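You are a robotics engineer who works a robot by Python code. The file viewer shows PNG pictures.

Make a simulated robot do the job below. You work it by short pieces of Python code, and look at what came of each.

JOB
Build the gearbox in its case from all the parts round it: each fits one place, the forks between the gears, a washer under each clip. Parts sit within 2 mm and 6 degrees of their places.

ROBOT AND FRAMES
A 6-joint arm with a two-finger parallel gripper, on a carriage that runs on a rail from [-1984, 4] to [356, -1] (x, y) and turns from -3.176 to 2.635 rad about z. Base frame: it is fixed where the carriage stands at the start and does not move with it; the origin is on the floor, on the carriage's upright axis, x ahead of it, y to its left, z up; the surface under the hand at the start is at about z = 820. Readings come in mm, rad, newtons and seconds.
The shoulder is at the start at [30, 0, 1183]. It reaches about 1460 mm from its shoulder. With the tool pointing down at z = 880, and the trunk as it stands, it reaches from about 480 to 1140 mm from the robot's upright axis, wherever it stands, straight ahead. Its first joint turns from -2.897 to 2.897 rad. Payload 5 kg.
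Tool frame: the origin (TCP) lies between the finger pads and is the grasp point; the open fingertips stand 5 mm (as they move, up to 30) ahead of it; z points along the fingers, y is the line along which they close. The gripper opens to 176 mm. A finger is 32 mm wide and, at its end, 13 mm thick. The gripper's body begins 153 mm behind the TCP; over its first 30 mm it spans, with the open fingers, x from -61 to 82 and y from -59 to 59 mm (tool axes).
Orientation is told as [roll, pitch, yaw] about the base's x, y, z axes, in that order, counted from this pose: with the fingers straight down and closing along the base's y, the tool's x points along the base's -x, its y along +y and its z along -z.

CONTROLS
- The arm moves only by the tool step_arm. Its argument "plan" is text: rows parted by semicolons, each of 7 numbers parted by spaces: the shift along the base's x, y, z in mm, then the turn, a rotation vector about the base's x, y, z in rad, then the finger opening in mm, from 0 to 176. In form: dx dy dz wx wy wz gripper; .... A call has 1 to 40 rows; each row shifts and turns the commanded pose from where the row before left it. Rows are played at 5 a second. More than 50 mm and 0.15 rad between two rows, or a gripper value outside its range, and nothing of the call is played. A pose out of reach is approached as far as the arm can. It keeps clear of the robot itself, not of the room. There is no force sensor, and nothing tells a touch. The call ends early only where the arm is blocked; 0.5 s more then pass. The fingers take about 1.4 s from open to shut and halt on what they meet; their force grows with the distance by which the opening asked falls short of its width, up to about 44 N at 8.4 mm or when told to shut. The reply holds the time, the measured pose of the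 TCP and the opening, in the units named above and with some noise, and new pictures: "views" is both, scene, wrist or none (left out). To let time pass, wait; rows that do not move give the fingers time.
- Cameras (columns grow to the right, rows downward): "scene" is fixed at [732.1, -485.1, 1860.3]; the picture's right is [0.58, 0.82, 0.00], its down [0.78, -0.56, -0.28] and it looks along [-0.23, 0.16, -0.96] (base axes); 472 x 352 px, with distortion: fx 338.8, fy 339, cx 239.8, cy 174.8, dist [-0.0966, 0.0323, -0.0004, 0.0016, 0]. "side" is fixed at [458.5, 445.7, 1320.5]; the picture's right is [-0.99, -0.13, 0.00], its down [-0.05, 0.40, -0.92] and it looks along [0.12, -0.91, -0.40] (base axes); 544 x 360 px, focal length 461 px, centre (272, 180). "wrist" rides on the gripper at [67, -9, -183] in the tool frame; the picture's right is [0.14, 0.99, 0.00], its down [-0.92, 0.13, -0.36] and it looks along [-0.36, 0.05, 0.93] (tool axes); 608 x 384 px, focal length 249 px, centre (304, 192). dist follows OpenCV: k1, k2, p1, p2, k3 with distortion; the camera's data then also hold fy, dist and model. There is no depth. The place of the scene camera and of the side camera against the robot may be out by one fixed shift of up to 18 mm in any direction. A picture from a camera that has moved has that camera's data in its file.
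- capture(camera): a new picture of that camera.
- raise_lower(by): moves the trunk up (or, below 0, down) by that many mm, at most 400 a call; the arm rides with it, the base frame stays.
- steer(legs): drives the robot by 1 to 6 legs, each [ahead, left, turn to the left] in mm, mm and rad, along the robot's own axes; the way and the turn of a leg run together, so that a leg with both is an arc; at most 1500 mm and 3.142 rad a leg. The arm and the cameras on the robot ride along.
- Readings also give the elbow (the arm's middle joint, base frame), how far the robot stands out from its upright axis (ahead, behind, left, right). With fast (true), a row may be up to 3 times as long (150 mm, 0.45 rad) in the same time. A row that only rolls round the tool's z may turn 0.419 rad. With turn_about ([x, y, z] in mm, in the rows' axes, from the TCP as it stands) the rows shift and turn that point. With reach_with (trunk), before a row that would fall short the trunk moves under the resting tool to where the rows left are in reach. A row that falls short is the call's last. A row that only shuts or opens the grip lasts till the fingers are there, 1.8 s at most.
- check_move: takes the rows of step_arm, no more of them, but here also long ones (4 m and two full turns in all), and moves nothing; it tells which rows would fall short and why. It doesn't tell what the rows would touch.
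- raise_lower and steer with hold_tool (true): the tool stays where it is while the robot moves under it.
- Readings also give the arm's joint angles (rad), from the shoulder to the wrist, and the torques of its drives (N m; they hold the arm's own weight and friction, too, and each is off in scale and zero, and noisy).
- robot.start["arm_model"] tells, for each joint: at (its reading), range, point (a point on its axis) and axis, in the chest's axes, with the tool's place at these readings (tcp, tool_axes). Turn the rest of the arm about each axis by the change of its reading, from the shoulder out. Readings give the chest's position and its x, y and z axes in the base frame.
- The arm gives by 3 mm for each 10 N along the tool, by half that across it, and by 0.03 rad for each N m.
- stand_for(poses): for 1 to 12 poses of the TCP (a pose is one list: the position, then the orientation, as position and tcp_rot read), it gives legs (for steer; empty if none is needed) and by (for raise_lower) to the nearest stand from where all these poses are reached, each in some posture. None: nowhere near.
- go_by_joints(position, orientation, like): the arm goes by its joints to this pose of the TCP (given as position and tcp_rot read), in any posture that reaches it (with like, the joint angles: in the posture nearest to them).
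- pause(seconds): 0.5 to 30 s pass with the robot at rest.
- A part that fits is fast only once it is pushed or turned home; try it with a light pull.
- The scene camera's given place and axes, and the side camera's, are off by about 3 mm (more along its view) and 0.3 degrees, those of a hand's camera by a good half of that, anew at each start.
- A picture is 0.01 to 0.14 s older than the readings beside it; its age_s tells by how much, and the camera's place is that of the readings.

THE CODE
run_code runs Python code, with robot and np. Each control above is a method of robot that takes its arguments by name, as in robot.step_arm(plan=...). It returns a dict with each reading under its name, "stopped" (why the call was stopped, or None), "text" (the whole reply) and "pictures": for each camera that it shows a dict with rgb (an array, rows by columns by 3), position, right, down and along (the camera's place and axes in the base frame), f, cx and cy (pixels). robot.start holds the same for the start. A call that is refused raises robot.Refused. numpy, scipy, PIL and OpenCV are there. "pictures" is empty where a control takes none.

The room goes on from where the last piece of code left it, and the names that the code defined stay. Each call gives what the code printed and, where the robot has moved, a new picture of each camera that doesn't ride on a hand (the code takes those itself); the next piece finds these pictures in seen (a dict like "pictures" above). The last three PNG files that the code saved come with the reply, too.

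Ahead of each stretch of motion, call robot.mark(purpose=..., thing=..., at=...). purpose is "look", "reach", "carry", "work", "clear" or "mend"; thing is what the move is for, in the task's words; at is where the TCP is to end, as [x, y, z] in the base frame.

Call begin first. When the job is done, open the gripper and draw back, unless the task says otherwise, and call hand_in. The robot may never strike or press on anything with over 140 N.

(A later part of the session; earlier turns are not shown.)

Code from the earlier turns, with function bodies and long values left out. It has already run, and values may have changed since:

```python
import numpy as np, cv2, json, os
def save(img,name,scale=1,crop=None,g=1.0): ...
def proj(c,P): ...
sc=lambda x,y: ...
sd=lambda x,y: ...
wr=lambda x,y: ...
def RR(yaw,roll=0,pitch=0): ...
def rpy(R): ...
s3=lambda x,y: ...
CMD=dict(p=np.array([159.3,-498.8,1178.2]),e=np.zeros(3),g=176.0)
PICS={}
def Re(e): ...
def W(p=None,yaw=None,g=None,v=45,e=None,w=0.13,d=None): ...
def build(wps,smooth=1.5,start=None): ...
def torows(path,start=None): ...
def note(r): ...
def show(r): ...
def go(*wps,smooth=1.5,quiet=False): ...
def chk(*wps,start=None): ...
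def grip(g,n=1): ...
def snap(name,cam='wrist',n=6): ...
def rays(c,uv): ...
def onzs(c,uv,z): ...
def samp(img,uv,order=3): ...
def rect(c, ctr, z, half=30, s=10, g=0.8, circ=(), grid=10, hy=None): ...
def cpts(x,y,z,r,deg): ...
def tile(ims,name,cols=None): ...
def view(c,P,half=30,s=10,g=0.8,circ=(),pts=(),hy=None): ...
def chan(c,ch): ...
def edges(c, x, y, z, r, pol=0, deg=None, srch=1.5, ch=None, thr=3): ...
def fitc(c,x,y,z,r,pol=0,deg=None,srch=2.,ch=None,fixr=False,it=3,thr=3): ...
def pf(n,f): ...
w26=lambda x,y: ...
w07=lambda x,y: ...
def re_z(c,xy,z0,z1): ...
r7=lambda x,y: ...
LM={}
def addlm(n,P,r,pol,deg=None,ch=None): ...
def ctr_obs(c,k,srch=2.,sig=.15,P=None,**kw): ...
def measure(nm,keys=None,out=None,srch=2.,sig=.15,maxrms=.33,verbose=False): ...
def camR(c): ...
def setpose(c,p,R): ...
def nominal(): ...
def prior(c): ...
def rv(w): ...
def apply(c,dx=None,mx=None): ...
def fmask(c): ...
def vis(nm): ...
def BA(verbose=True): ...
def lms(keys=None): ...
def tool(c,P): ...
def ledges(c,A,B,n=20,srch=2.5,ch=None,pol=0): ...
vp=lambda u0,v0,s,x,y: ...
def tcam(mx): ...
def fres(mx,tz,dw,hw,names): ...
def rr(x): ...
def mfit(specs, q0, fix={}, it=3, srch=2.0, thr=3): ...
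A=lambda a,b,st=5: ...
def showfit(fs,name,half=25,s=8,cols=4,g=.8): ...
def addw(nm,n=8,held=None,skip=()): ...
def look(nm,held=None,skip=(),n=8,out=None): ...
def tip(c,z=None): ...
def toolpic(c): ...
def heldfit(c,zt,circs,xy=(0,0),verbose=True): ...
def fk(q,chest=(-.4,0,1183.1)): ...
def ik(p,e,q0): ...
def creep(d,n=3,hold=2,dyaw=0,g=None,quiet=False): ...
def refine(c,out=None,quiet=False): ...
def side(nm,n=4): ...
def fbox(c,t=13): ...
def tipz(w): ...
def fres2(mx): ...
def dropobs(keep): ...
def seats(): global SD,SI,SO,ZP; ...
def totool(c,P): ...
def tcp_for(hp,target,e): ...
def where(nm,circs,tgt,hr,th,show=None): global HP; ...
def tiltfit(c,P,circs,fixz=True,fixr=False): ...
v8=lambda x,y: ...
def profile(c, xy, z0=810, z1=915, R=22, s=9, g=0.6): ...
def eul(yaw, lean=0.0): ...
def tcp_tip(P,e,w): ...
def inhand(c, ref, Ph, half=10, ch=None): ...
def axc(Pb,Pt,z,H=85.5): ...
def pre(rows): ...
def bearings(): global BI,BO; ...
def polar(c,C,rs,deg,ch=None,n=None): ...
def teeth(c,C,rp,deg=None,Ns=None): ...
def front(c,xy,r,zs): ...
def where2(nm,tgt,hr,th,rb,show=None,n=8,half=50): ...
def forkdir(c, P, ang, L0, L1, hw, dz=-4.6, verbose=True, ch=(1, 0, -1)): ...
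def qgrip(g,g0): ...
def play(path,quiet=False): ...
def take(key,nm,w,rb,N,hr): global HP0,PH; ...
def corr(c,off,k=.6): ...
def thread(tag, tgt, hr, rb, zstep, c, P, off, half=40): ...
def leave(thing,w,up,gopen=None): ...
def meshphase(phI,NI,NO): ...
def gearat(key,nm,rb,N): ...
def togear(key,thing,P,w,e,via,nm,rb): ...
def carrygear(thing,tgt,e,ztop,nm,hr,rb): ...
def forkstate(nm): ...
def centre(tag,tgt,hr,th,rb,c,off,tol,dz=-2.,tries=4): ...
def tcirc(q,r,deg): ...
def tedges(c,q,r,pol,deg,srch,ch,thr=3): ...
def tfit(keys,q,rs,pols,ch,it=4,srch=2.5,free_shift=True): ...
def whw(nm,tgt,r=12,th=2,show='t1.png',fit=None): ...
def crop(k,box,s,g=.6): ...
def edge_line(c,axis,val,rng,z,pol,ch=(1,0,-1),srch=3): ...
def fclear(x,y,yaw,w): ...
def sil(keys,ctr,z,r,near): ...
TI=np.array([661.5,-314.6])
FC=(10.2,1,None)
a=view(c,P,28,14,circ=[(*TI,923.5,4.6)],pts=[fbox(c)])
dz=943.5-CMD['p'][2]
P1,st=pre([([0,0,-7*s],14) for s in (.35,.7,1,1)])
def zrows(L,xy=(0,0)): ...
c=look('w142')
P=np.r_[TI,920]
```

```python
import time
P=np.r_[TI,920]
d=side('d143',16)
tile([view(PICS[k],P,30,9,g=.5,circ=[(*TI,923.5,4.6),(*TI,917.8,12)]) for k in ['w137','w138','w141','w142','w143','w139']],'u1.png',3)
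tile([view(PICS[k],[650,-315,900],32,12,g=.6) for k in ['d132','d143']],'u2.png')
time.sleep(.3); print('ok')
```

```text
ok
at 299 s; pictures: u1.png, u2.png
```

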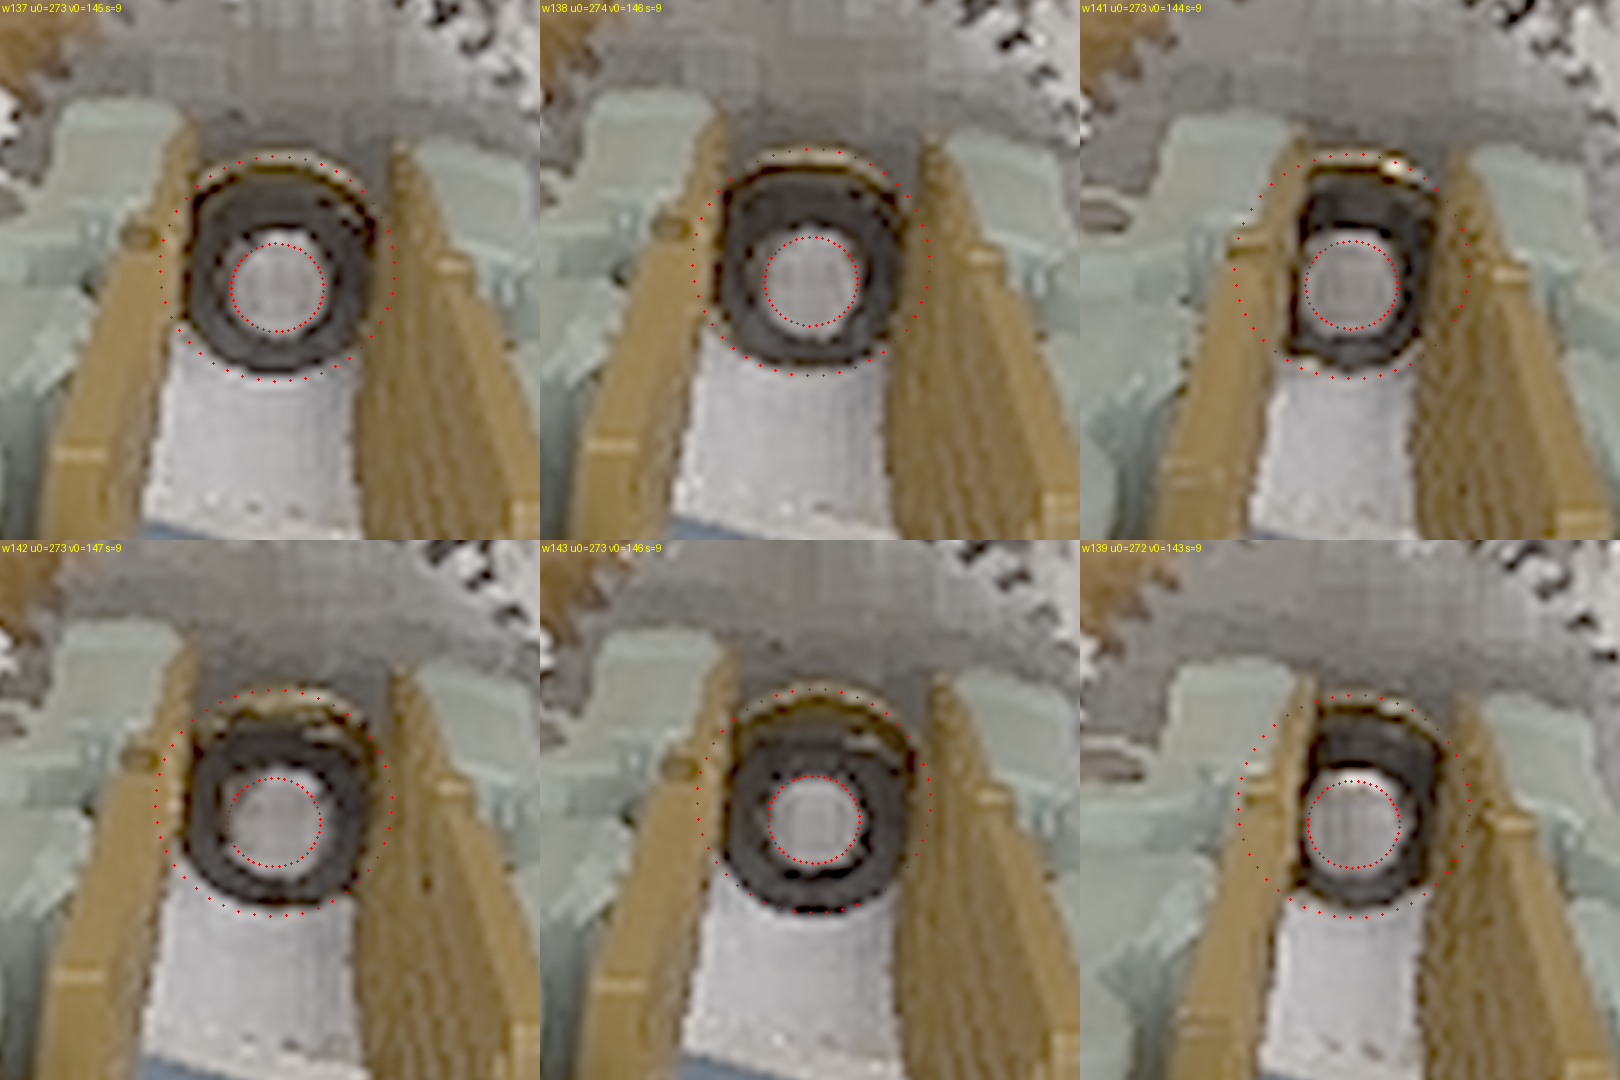

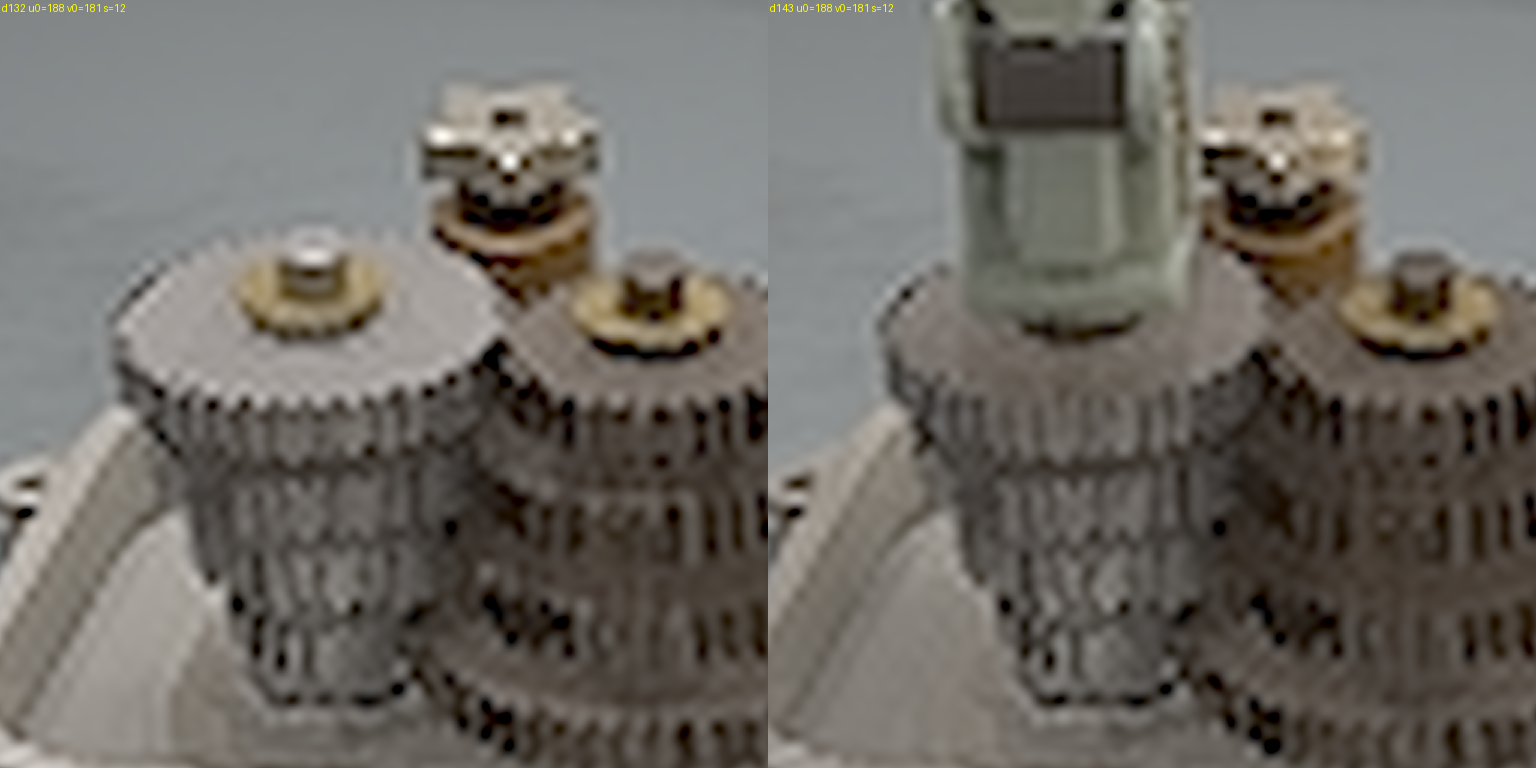

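```python
def views(P,after=None,before=None,maxd=330):
    out=[]; names=list(PICS)
    for k,c in PICS.items():
        if c.get('cam')!='wrist' or 'pt' not in c: continue
        if after and names.index(k)<=names.index(after): continue
        if before and names.index(k)>=names.index(before): continue
        uv=proj(c,P)[0]; dv=c['position']-P; dist=np.linalg.norm(dv)
        vmax=272+uv[0]*50/608
        if 14<uv[0]<594 and 14<uv[1]<vmax-14 and dist<maxd and -dv@c['along']>0:
            out.append((k,round(dist),round(np.degrees(np.arccos(dv[2]/dist))),round(np.degrees(np.arctan2(dv[1],dv[0])))))
    return out
P2=np.array([410.8,-364.05,835]); P1c=np.array([472.9,-364.3,835])
v2=[v for v in views(P2,maxd=420) if v[2]>=33]; print(v2)
v1=views(P1c,after='w134',maxd=420); print(v1)
tile([view(PICS[v[0]],P2,20,8,g=.5) for v in v2[:20]],'u1.png',5)
tile([view(PICS[v[0]],P1c-[0,0,4],20,8,g=.6) for v in v1[:10]],'u2.png',5)
time.sleep(.3); print('ok')
```

```text
[('w24', 358, 42, 38), ('w25', 353, 42, 38), ('w26', 347, 43, 38), ('w30', 388, 46, 31), ('w31', 388, 47, 31), ('w32', 384, 47, 31), ('w33', 379, 48, 31), ('w36', 367, 41, 23), ('w37', 360, 42, 23), ('w38', 359, 42, 23), ('w63', 301, 47, -52), ('w64', 301, 47, -51), ('w71', 252, 33, -92), ('w73', 407, 38, 15), ('w74', 398, 39, 14), ('w75', 392, 40, 14), ('w76', 383, 41, 14), ('w77', 379, 42, 14), ('w95', 282, 34, 84)]
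[]
Traceback (most recent call last):
  File "code151", line 16, in <module>
    tile([view(PICS[v[0]],P1c-[0,0,4],20,8,g=.6) for v in v1[:10]],'u2.png',5)
    ~~~~^^^^^^^^^^^^^^^^^^^^^^^^^^^^^^^^^^^^^^^^^^^^^^^^^^^^^^^^^^^^^^^^^^^^^^
  File "code7", line 34, in tile
    cols=cols or len(ims); w=max(i.width for i in ims); h=max(i.height for i in ims); rows=(len(ims)+cols-1)//cols
                             ~~~^^^^^^^^^^^^^^^^^^^^^^
ValueError: max() iterable argument is empty
at 299 s; pictures: u1.png
```

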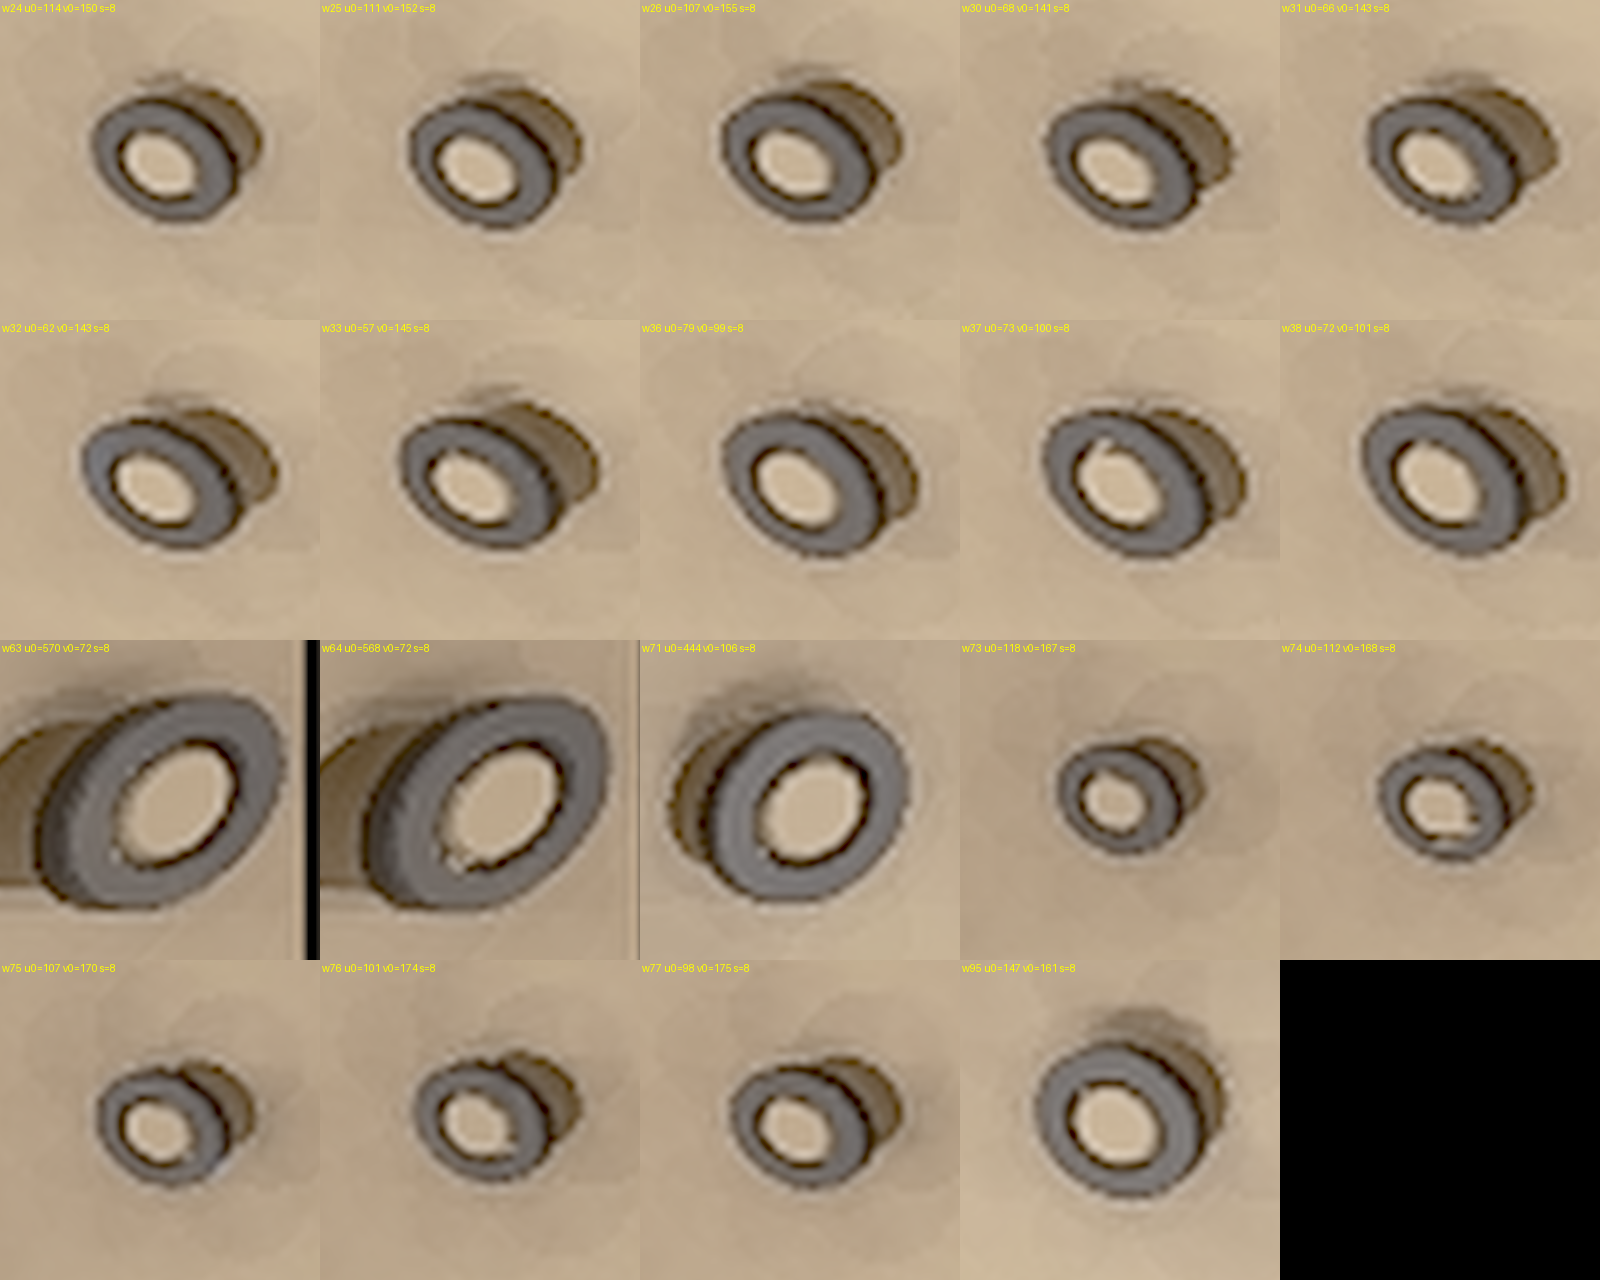

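```python
ims=[]
for k in ['w63','w64']:
    c=PICS[k]; ctr=np.array([410.8,-364.05]); dv=c['position']-np.r_[ctr,836]; u=dv[:2]/np.linalg.norm(dv[:2]); tn=np.linalg.norm(dv[:2])/dv[2]
    ss=np.arange(-16,24,.25); v=np.array([-u[1],u[0]])
    prof=np.mean([np.stack([samp(c['rgbf'][...,j].astype(np.float32),proj(c,np.c_[ctr+ss[:,None]*u+o*v,np.full(len(ss),836.)])[None])[0] for j in range(3)],-1) for o in (-1.5,-.75,0,.75,1.5)],0)
    print(k,'tan',round(tn,3))
    if k=='w63':
        for s,p in zip(ss[::2],prof[::2]): print(s,np.round(p).astype(int),end=' | ')
    ims.append(rect(c,ctr+u*3,836,20,20,g=.5,grid=5))
tile(ims,'u1.png'); time.sleep(.3); print('ok')
```

```text
w63 tan 1.082
-16.0 [118  93  67] | -15.5 [118  93  67] | -15.0 [118  93  67] | -14.5 [118  93  67] | -14.0 [118  93  67] | -13.5 [118  93  67] | -13.0 [118  93  67] | -12.5 [119  93  68] | -12.0 [119  94  68] | -11.5 [117  92  68] | -11.0 [118  95  72] | -10.5 [114  94  74] | -10.0 [83 67 52] | -9.5 [48 37 27] | -9.0 [41 34 28] | -8.5 [47 41 37] | -8.0 [48 43 40] | -7.5 [47 43 41] | -7.0 [44 40 37] | -6.5 [35 31 27] | -6.0 [20 14 10] | -5.5 [17  7 -1] | -5.0 [64 48 32] | -4.5 [130 108  85] | -4.0 [152 127  98] | -3.5 [144 116  84] | -3.0 [139 111  78] | -2.5 [141 112  79] | -2.0 [141 111  78] | -1.5 [140 111  78] | -1.0 [140 111  78] | -0.5 [139 111  78] | 0.0 [139 110  77] | 0.5 [139 110  77] | 1.0 [139 110  77] | 1.5 [138 110  77] | 2.0 [140 111  79] | 2.5 [144 116  85] | 3.0 [142 116  87] | 3.5 [122  99  74] | 4.0 [94 75 54] | 4.5 [70 54 38] | 5.0 [47 35 23] | 5.5 [41 32 23] | 6.0 [52 44 37] | 6.5 [56 50 45] | 7.0 [54 48 43] | 7.5 [55 49 44] | 8.0 [60 54 49] | 8.5 [55 49 45] | 9.0 [40 35 31] | 9.5 [29 24 20] | 10.0 [21 16 13] | 10.5 [15 11  8] | 11.0 [16 12  8] | 11.5 [16 11  7] | 12.0 [13  7  2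] | 12.5 [19 11  3] | 13.0 [37 26 16] | 13.5 [49 36 23] | 14.0 [49 35 20] | 14.5 [47 33 18] | 15.0 [48 33 18] | 15.5 [46 31 16] | 16.0 [44 30 14] | 16.5 [46 31 16] | 17.0 [48 33 18] | 17.5 [48 33 18] | 18.0 [46 32 17] | 18.5 [47 33 18] | 19.0 [40 26 11] | 19.5 [32 17  2] | 20.0 [59 42 25] | 20.5 [104  85  65] | 21.0 [113  92  70] | 21.5 [105  82  59] | 22.0 [108  85  61] | 22.5 [112  89  64] | 23.0 [114  90  64] | 23.5 [115  91  65] | w64 tan 1.075
ok
at 299 s; pictures: u1.png
```

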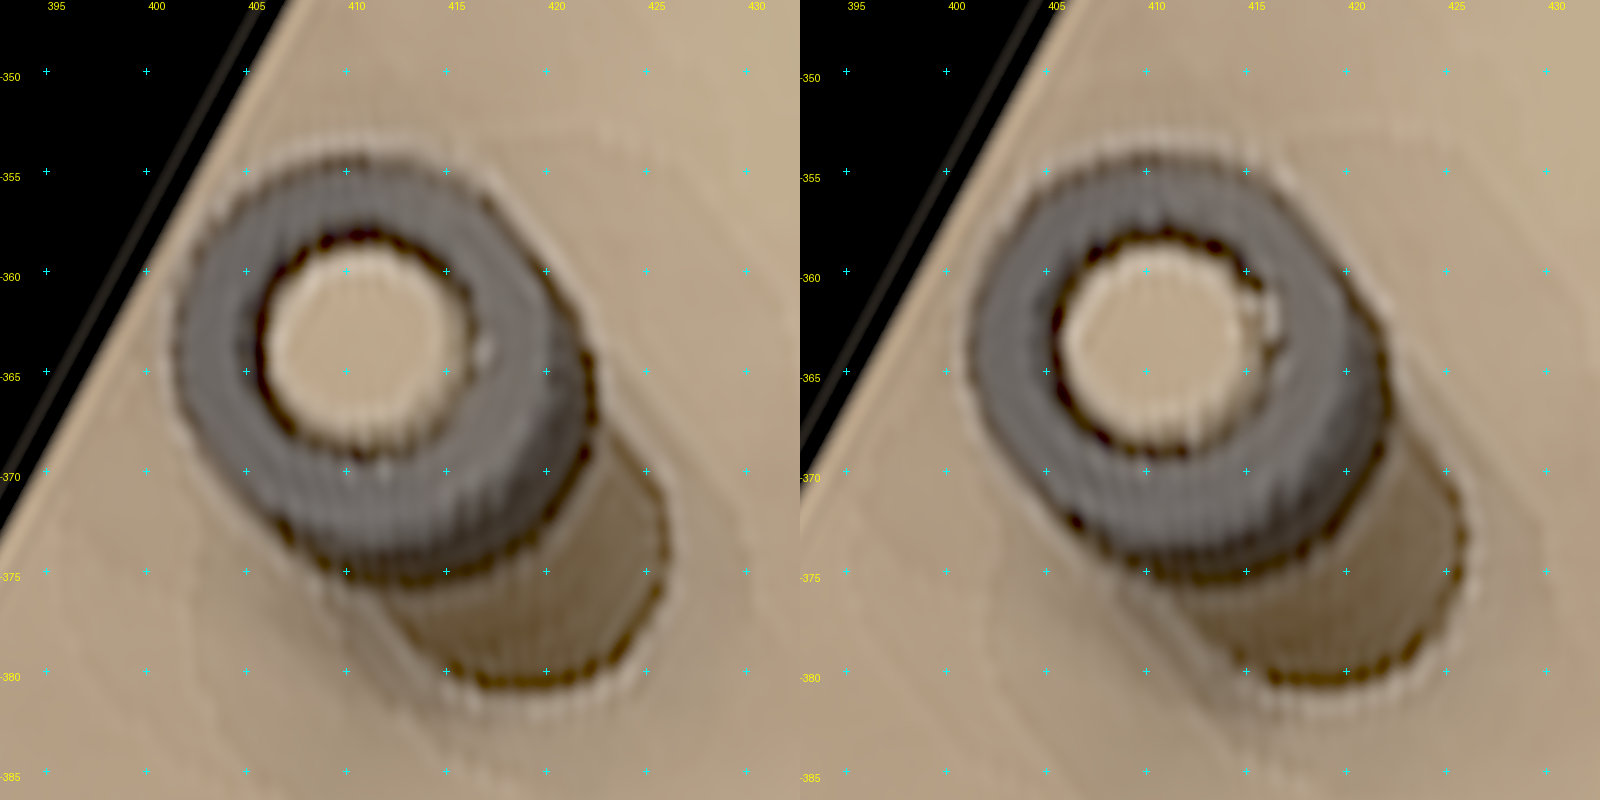

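```python
robot.mark(purpose='work',thing='clip',at=[661.5,-314.6,952.8])
play(zrows([(952.3,15),(950.5,15),(948,15),(946,15),(946,15)],(.2,.1)))
c=look('w144'); print('tip',tip(c),'w',c['w'])
play(zrows([(949.8,15),(950.2,25),(954.5,25),(954.8,14),(954.8,14),(952,14),(948,14),(944,14),(941,14),(941,14)],(0,0)))
c=look('w145'); print('tip',tip(c),'w',c['w'])
P=np.r_[TI,920]
tile([view(PICS[k],P,24,12,g=.5,circ=[(*TI,923.5,4.6),(*TI,917.8,12)]) for k in ['w141','w144','w145']],'u1.png'); time.sleep(.3); print('ok')
```

```text
t=300.4 pos [ 661.  -314.1  950.8] err [ 0.31 -0.08  4.8 ] rot [0.001, -0.002, 0.173] rerr(mrad) [ 1. -2. -2.] w 19.7 tau [0.35, -48.81, 1.56, -9.22, 0.73, -0.47, -0.04] 
w144 pt [ 660.97 -314.16  949.9 ] err [ 0.28 -0.14  3.9 ] rerr [ 1. -3. -1.] dx [ 0.3 -0.2 -0.4  0.1 -1.1 -0.6] n 6 rms 0.05
tip [ 661.07 -314.12  917.87] w 19.7
t=303.2 pos [ 661.8 -313.8  953.1] err [ 1.11  0.22 12.1 ] rot [-0.003, -0.002, 0.173] rerr(mrad) [-3. -2. -2.] w 14.7 tau [-0.23, -36.28, 1.74, -5.97, 0.49, -0.43, 0.0] 
w145 pt [ 661.53 -313.42  952.94] err [ 0.84  0.6  11.94] rerr [-2. -3. -1.] dx [-0.   0.8 -0.2  0.5 -0.7  0.4] n 7 rms 0.05
tip [ 661.64 -313.48  921.39] w 14.7
ok
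at 303 s; pictures: scene, side, u1.png
```

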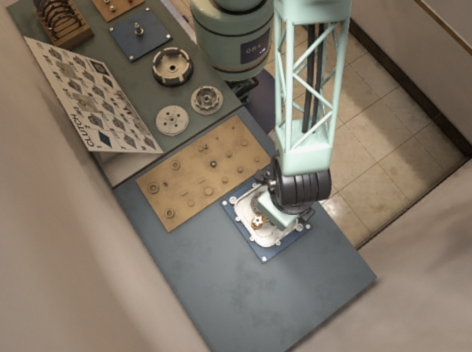

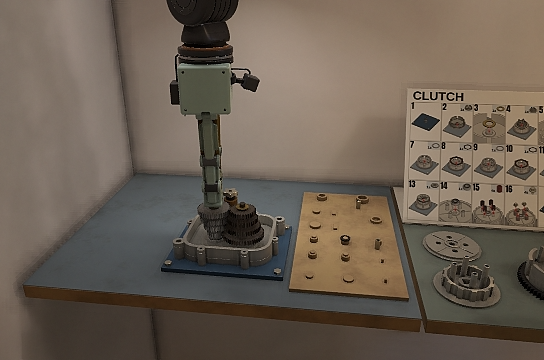

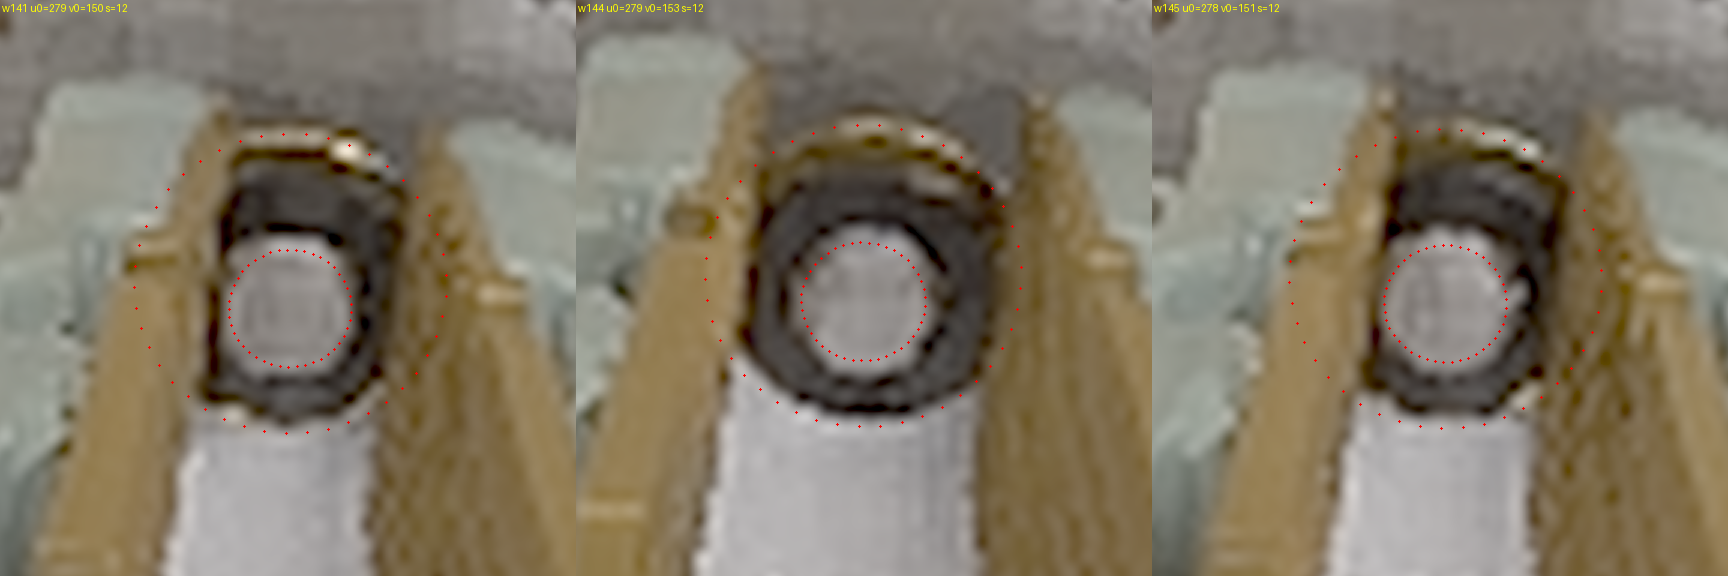

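```python
robot.mark(purpose='clear',thing='clip',at=[660.7,-314.0,972.0])
P1=zrows([(946,14),(952,14),(957,14),(964,14)])
st=dict(p=P1[-1,:3].copy(),e=P1[-1,3:6].copy(),g=14.)
play(np.r_[P1,build([W(d=[0,0,8],g=28,v=10)],.5,st)],True)
c=look('w146')
e=eul(np.radians(10),0); QC=np.array([410.8,-364.05,836.0])
P=tcp_tip([QC[0],QC[1],846],e,28)
wps=[W(p=[520,-345,CMD['p'][2]],v=45),W(p=[P[0]+12,P[1]+2,935],e=e,v=45),W(p=P+[0,0,12],v=25),W(p=P,v=12)]
print(chk(*wps))
robot.mark(purpose='reach',thing='clip',at=list(np.round(tcp_tip([QC[0],QC[1],832.5],e,20),1)))
go(*wps)
c2=look('w147')
f=fitc(c2,*QC,10.2,1); pf('clip2',f); print(totool(c2,f['c'][:3]))
tile([view(c,[*TI,919],30,13,g=.6),view(c2,QC,30,13,circ=[f['c']],pts=[fbox(c2)])],'u1.png')
save(c2['rgbf'],'u2.png',2); time.sleep(.3); print('ok')
```

```text
w146 pt [ 662.51 -313.87  971.61] err [ 1.82  0.16 -0.39] rerr [ 0. -2. -2.] dx [-0.4 -0.3 -0.2 -1.   0.5  0.2] n 7 rms 0.05
every row is in reach
t=307.4 pos [ 413.4 -362.   874.2] err [ 2.6   2.05 -4.46] rot [0.001, -0.002, 0.173] rerr(mrad) [ 1. -2. -2.] w 27.7 tau [0.53, -49.93, 1.99, -4.28, 0.66, -0.25, -0.01] 
w147 pt [ 412.65 -362.89  874.34] err [ 1.85  1.16 -4.32] rerr [ 2. -0. -2.] dx [ 0.  -0.  -0.1  1.   0.7 -1. ] n 3 rms 0.10
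clip2 [ 410.56 -364.25  836.     10.35] d=20.71 rms 0.19 71
[ 2.33 -1.06 38.33]
ok
at 307 s; pictures: scene, side, u1.png, u2.png
```

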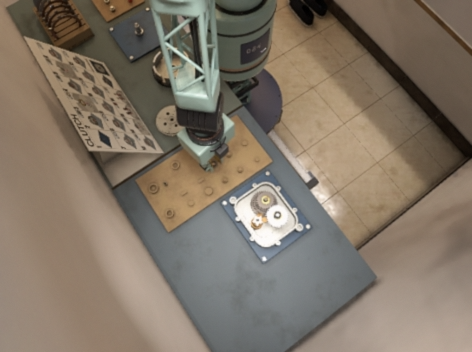

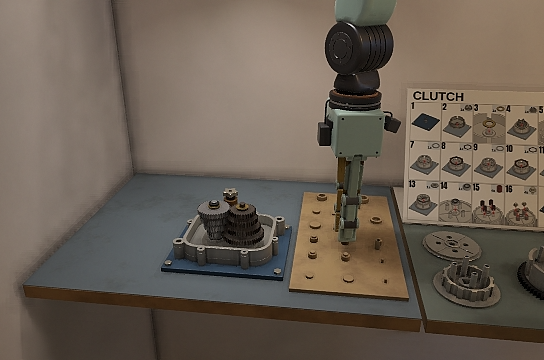

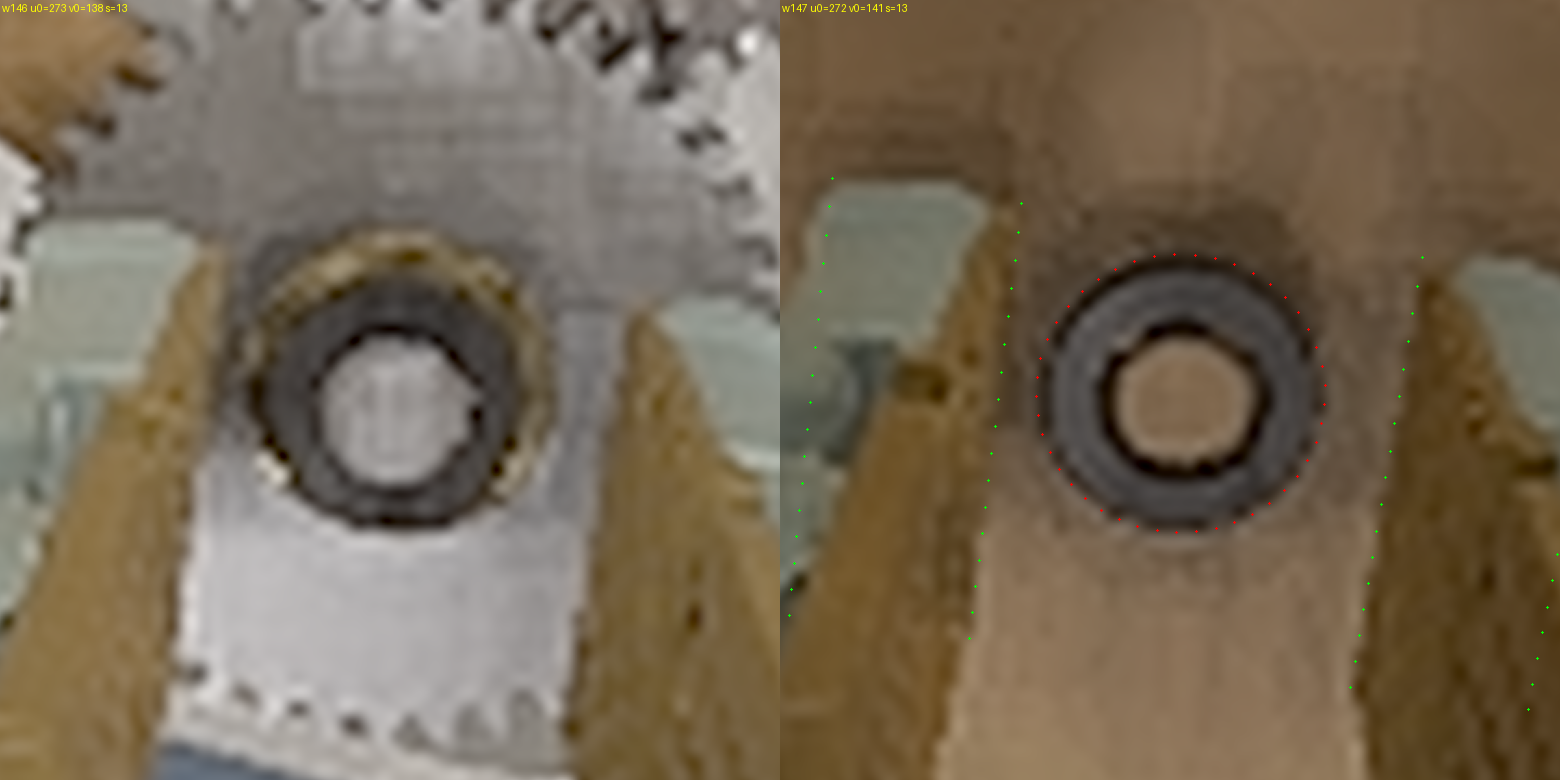

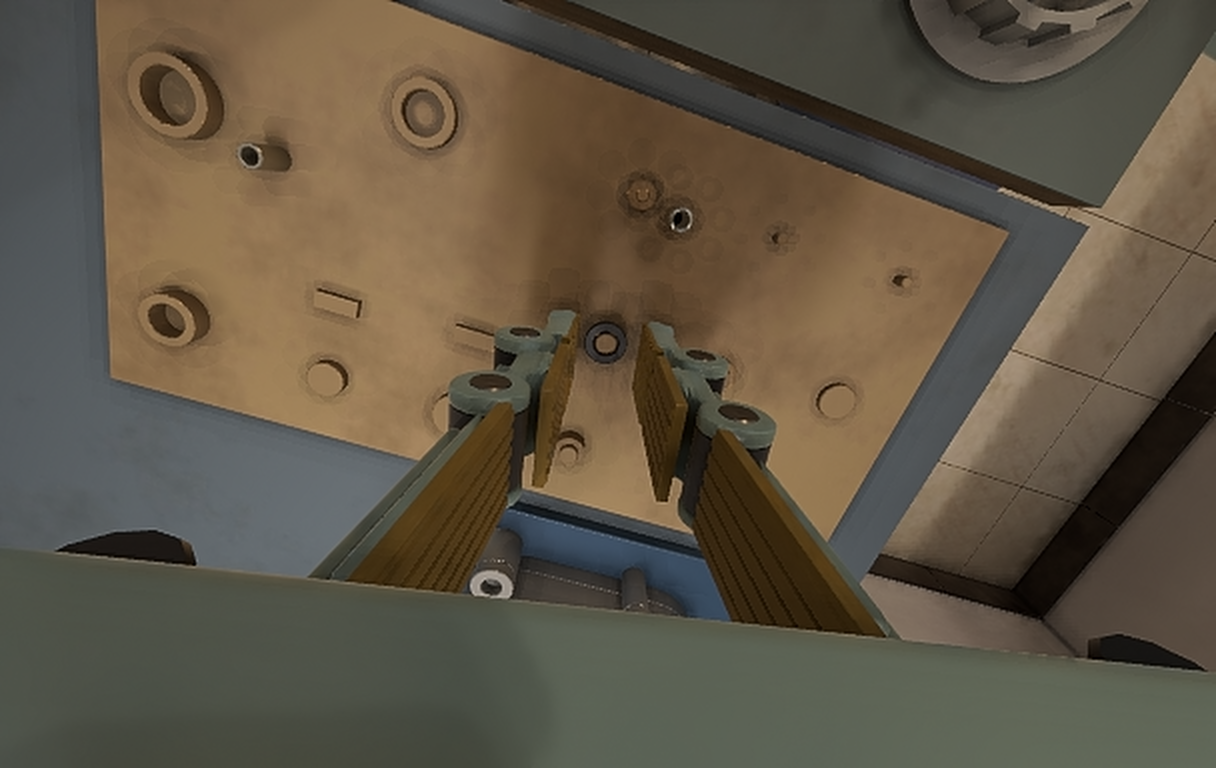

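```python
LM['clip2']['alive']=False
tgt=np.array([410.2,-364.6,866.0])
creep(tgt-CMD['p'],3,1)
c=look('w148'); f=fitc(c,*QC,10.2,1,srch=2.5); pf('clip2',f); print(totool(c,f['c'][:3]),'want',[.35,0,28.9])
```

```text
t=308.4 pos [ 411.3 -363.   864.1] err [ 1.1  1.6 -1.9] rot [0.001, -0.002, 0.173] rerr(mrad) [ 1. -2. -2.] w 27.7 tau [0.82, -48.98, 2.18, -5.23, 0.63, -0.39, -0.28] 
w148 pt [ 411.6  -364.52  863.8 ] err [ 1.4   0.08 -2.2 ] rerr [ 1. -2. -2.] dx [ 0.3 -0.5  0.  -0.2 -0.2 -0.5] n 2 rms 0.05
clip2 [ 410.54 -364.36  836.     10.29] d=20.57 rms 0.19 72
[ 1.07  0.32 27.8 ] want [0.35, 0, 28.9]
at 308 s; pictures: scene, side
```

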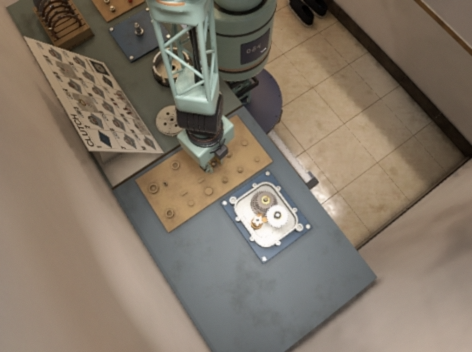

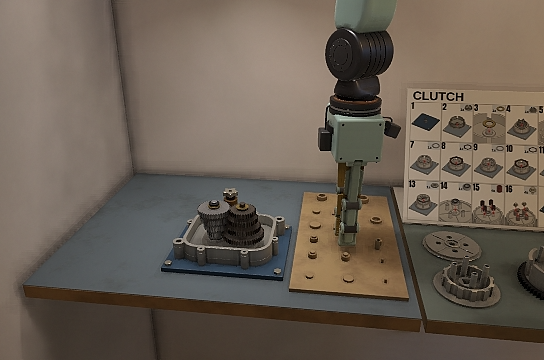

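```python
dl=np.array([0,.2,.5])
P1,st=pre([(dl,24),(dl,14.5),(dl,14.5)])
play(P1)
c=look('w149')
assert 19.2<c['w']<21.5
f=fitc(c,*QC,10.1,1); pf('clip2',f); HP0=totool(c,f['c'][:3])-[.3,0,0]; print('HP0',HP0)
view(c,QC,32,13,circ=[f['c']],pts=[fbox(c)]).save('u1.png'); time.sleep(.3); print('ok')
```

```text
t=309.4 pos [ 410.5 -363.9  865.5] err [ 0.3  0.5 -1. ] rot [-0.001, -0.002, 0.173] rerr(mrad) [-1. -2. -2.] w 19.5 tau [0.86, -48.87, 1.31, -4.89, 0.47, -0.37, -0.12] 
w149 pt [ 410.22 -364.8   864.82] err [ 0.02 -0.4  -1.68] rerr [ 1. -3. -2.] dx [ 0.2 -0.  -0.4  0.8 -0.1 -1.2] n 2 rms 0.06
clip2 [ 410.26 -364.78  836.     10.29] d=20.58 rms 0.31 70
HP0 [-0.26  0.01 28.82]
ok
at 309 s; pictures: scene, side, u1.png
```

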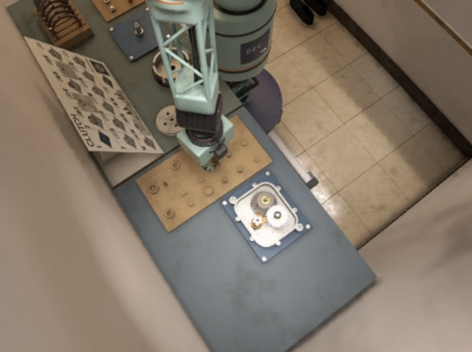

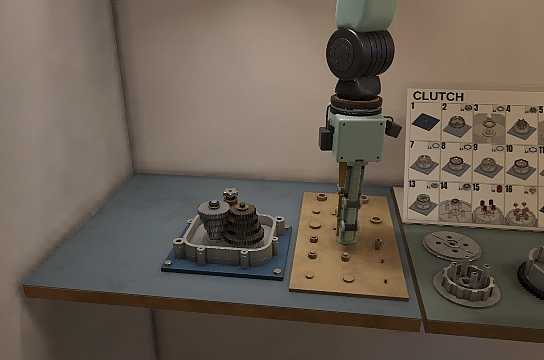

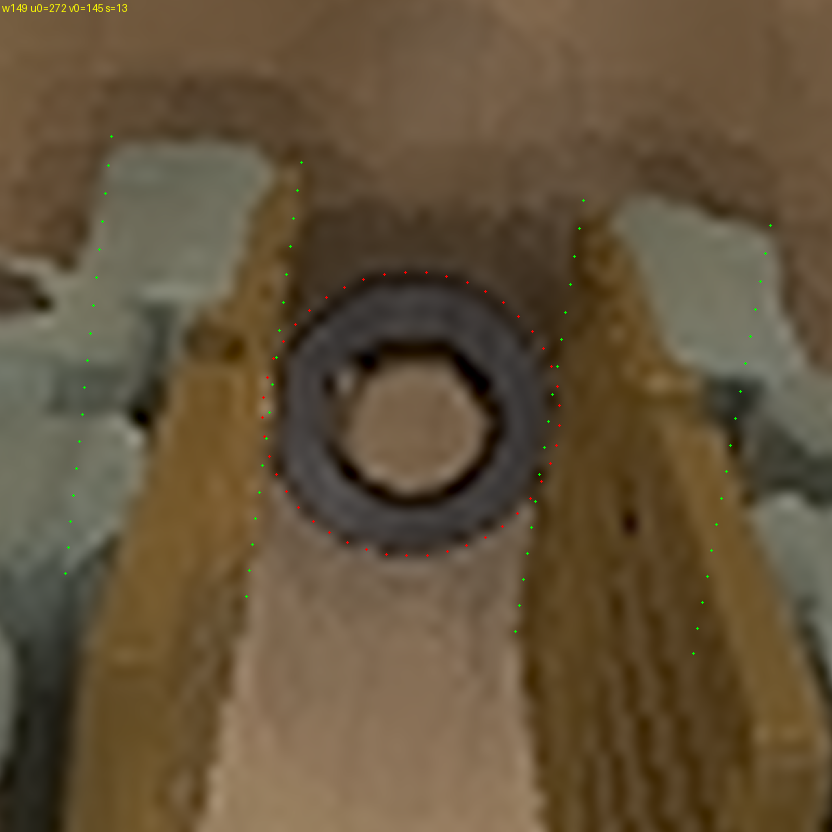

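```python
TO=np.array([607.5,-314.6])
Pt=tcp_for(HP0,[TO[0],TO[1],933],e)
robot.mark(purpose='carry',thing='clip',at=list(np.round(tcp_for(HP0,[TO[0],TO[1],921],e),1)))
wps=[W(d=[.2,.3,5],v=5),W(d=[0,0,20],v=20),W(p=[450,-354,945],v=40),W(p=[530,-334,970],v=45),W(p=Pt+[-8,-2,7],v=35),W(p=Pt,v=8)]
print(chk(*wps))
go(*wps)
c,P,off=whw('w150',TO,r=10.1,th=3,fit=FC,show='u1.png'); time.sleep(.3); print('ok')
```

```text
every row is in reach
t=312.1 pos [ 608.  -315.   960.4] err [ 0.76 -0.35 -1.42] rot [-0.001, -0.004, 0.173] rerr(mrad) [-0. -4. -2.] w 19.5 tau [0.85, -51.93, 1.02, -11.03, 0.6, -0.22, 0.1] 
w150 pt [ 607.53 -314.83  960.11] err [ 0.29 -0.17 -1.71] rerr [ 0. -4. -2.] dx [-0.7  0.5 -0.5  0.5  0.9 -1.2] n 6 rms 0.05
held top [ 607.91 -314.76  931.3 ] OFF [ 0.41 -0.16] bottom 928.30 tips 928.10  | fit in tool [ 0.03  0.1  28.82] d 20.36 rms 0.28
ok
at 312 s; pictures: scene, side, u1.png
```

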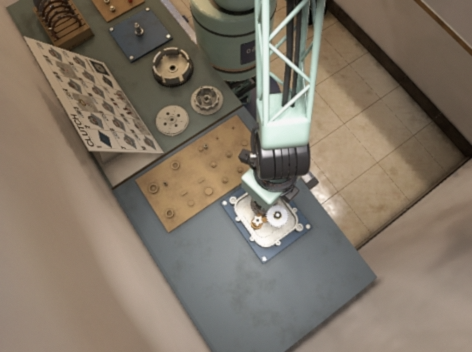

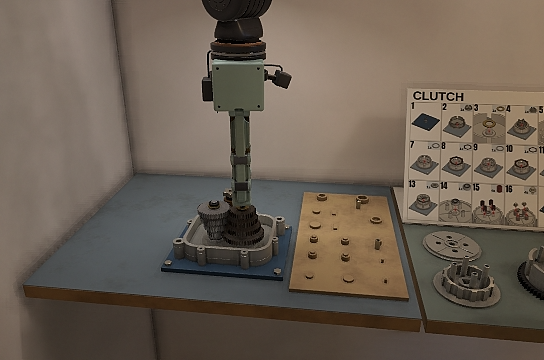

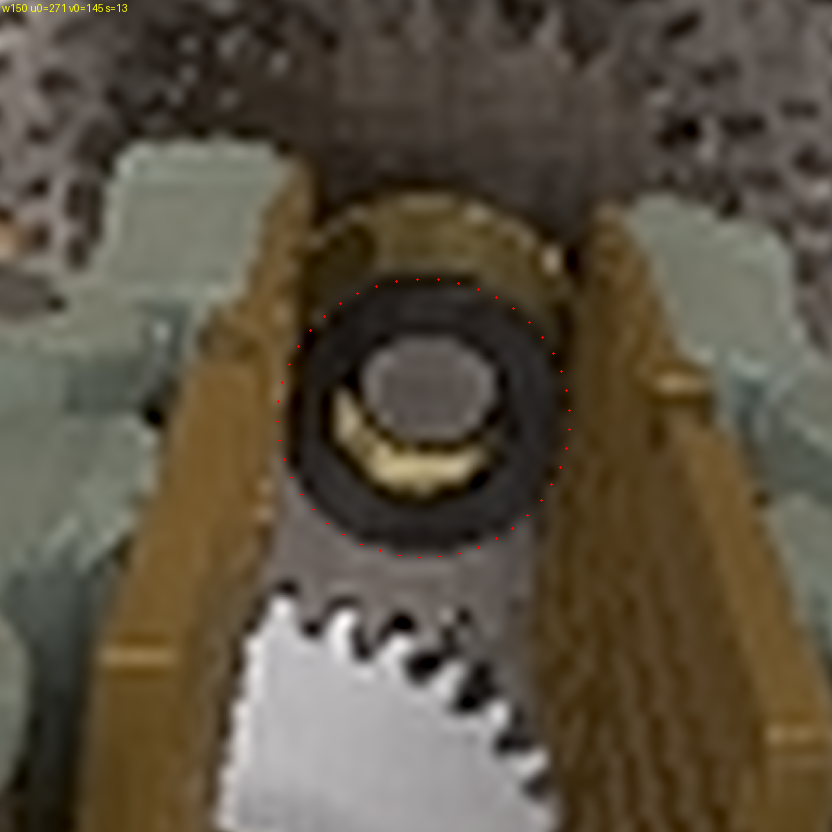

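```python
g=14.5
P1,st=pre([([-.5,.3,-1.5],g),([-.7,.45,-3.2],g),([-.7,.45,-4.8],g),([-.7,.45,-6.3],g),([-.7,.45,-7.8],g),([-.7,.45,-7.8],g)])
play(P1)
c,P,off=whw('w151',TO,r=10.1,th=3,fit=FC,show='u1.png'); time.sleep(.3); print('ok')
```

```text
t=313.3 pos [ 606.2 -315.7  954.1] err [-0.34 -1.5   0.08] rot [0.001, -0.004, 0.173] rerr(mrad) [ 2. -4. -2.] w 19.5 tau [1.53, -51.72, 1.8, -10.8, 0.25, -0.46, -0.13] 
w151 pt [ 606.83 -315.4   954.3 ] err [ 0.29 -1.2   0.28] rerr [ 3. -4. -3.] dx [ 0.6  0.3 -0.   0.3 -0.3 -1.6] n 6 rms 0.05
held top [ 607.2  -315.27  925.49] OFF [-0.3  -0.67] bottom 922.49 tips 922.29  | fit in tool [-0.1   0.06 28.82] d 20.13 rms 0.34
ok
at 313 s; pictures: scene, side, u1.png
```

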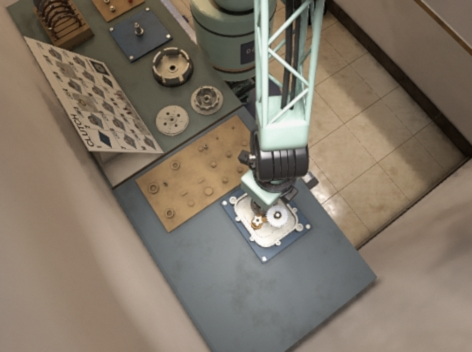

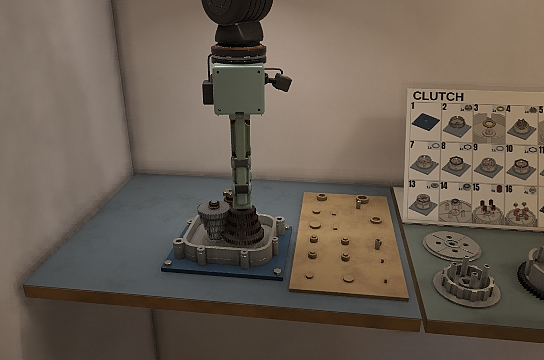

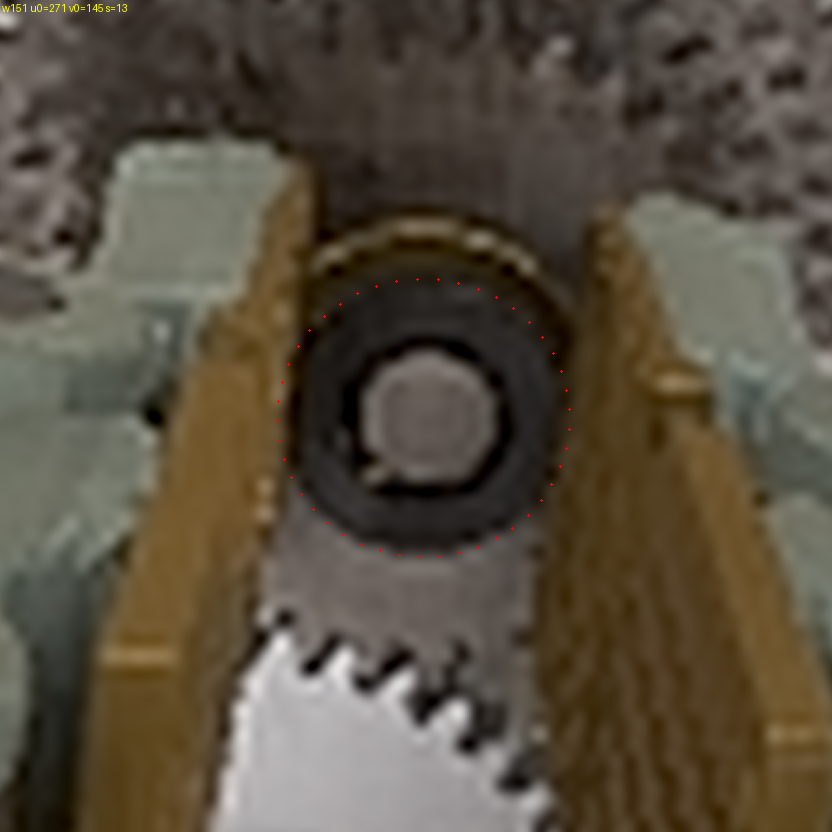

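```python
P1,st=pre([([.2,.5,-1.2],g),([.25,.6,-3],g),([.25,.6,-5],g),([.25,.6,-7.2],g),([.25,.6,-7.2],g)])
play(P1)
c,P,off=whw('w152',TO,r=10.1,th=3,fit=FC,show='u1.png'); time.sleep(.3); print('ok')
```

```text
t=314.4 pos [ 608.5 -313.1  949.9] err [1.71 0.5  3.08] rot [-0.001, -0.002, 0.173] rerr(mrad) [-1. -2. -2.] w 19.5 tau [-2.72, -47.78, 1.56, -8.76, 0.64, -0.62, 0.03] 
w152 pt [ 607.95 -314.03  949.97] err [ 1.15 -0.43  3.15] rerr [-0. -1. -3.] dx [-0.2 -0.8  0.1 -0.1  0.5 -1.5] n 6 rms 0.04
held top [ 608.24 -313.99  921.15] OFF [0.74 0.61] bottom 918.15 tips 917.96  | fit in tool [-0.4   0.08 28.82] d 19.86 rms 0.40
ok
at 314 s; pictures: scene, side, u1.png
```

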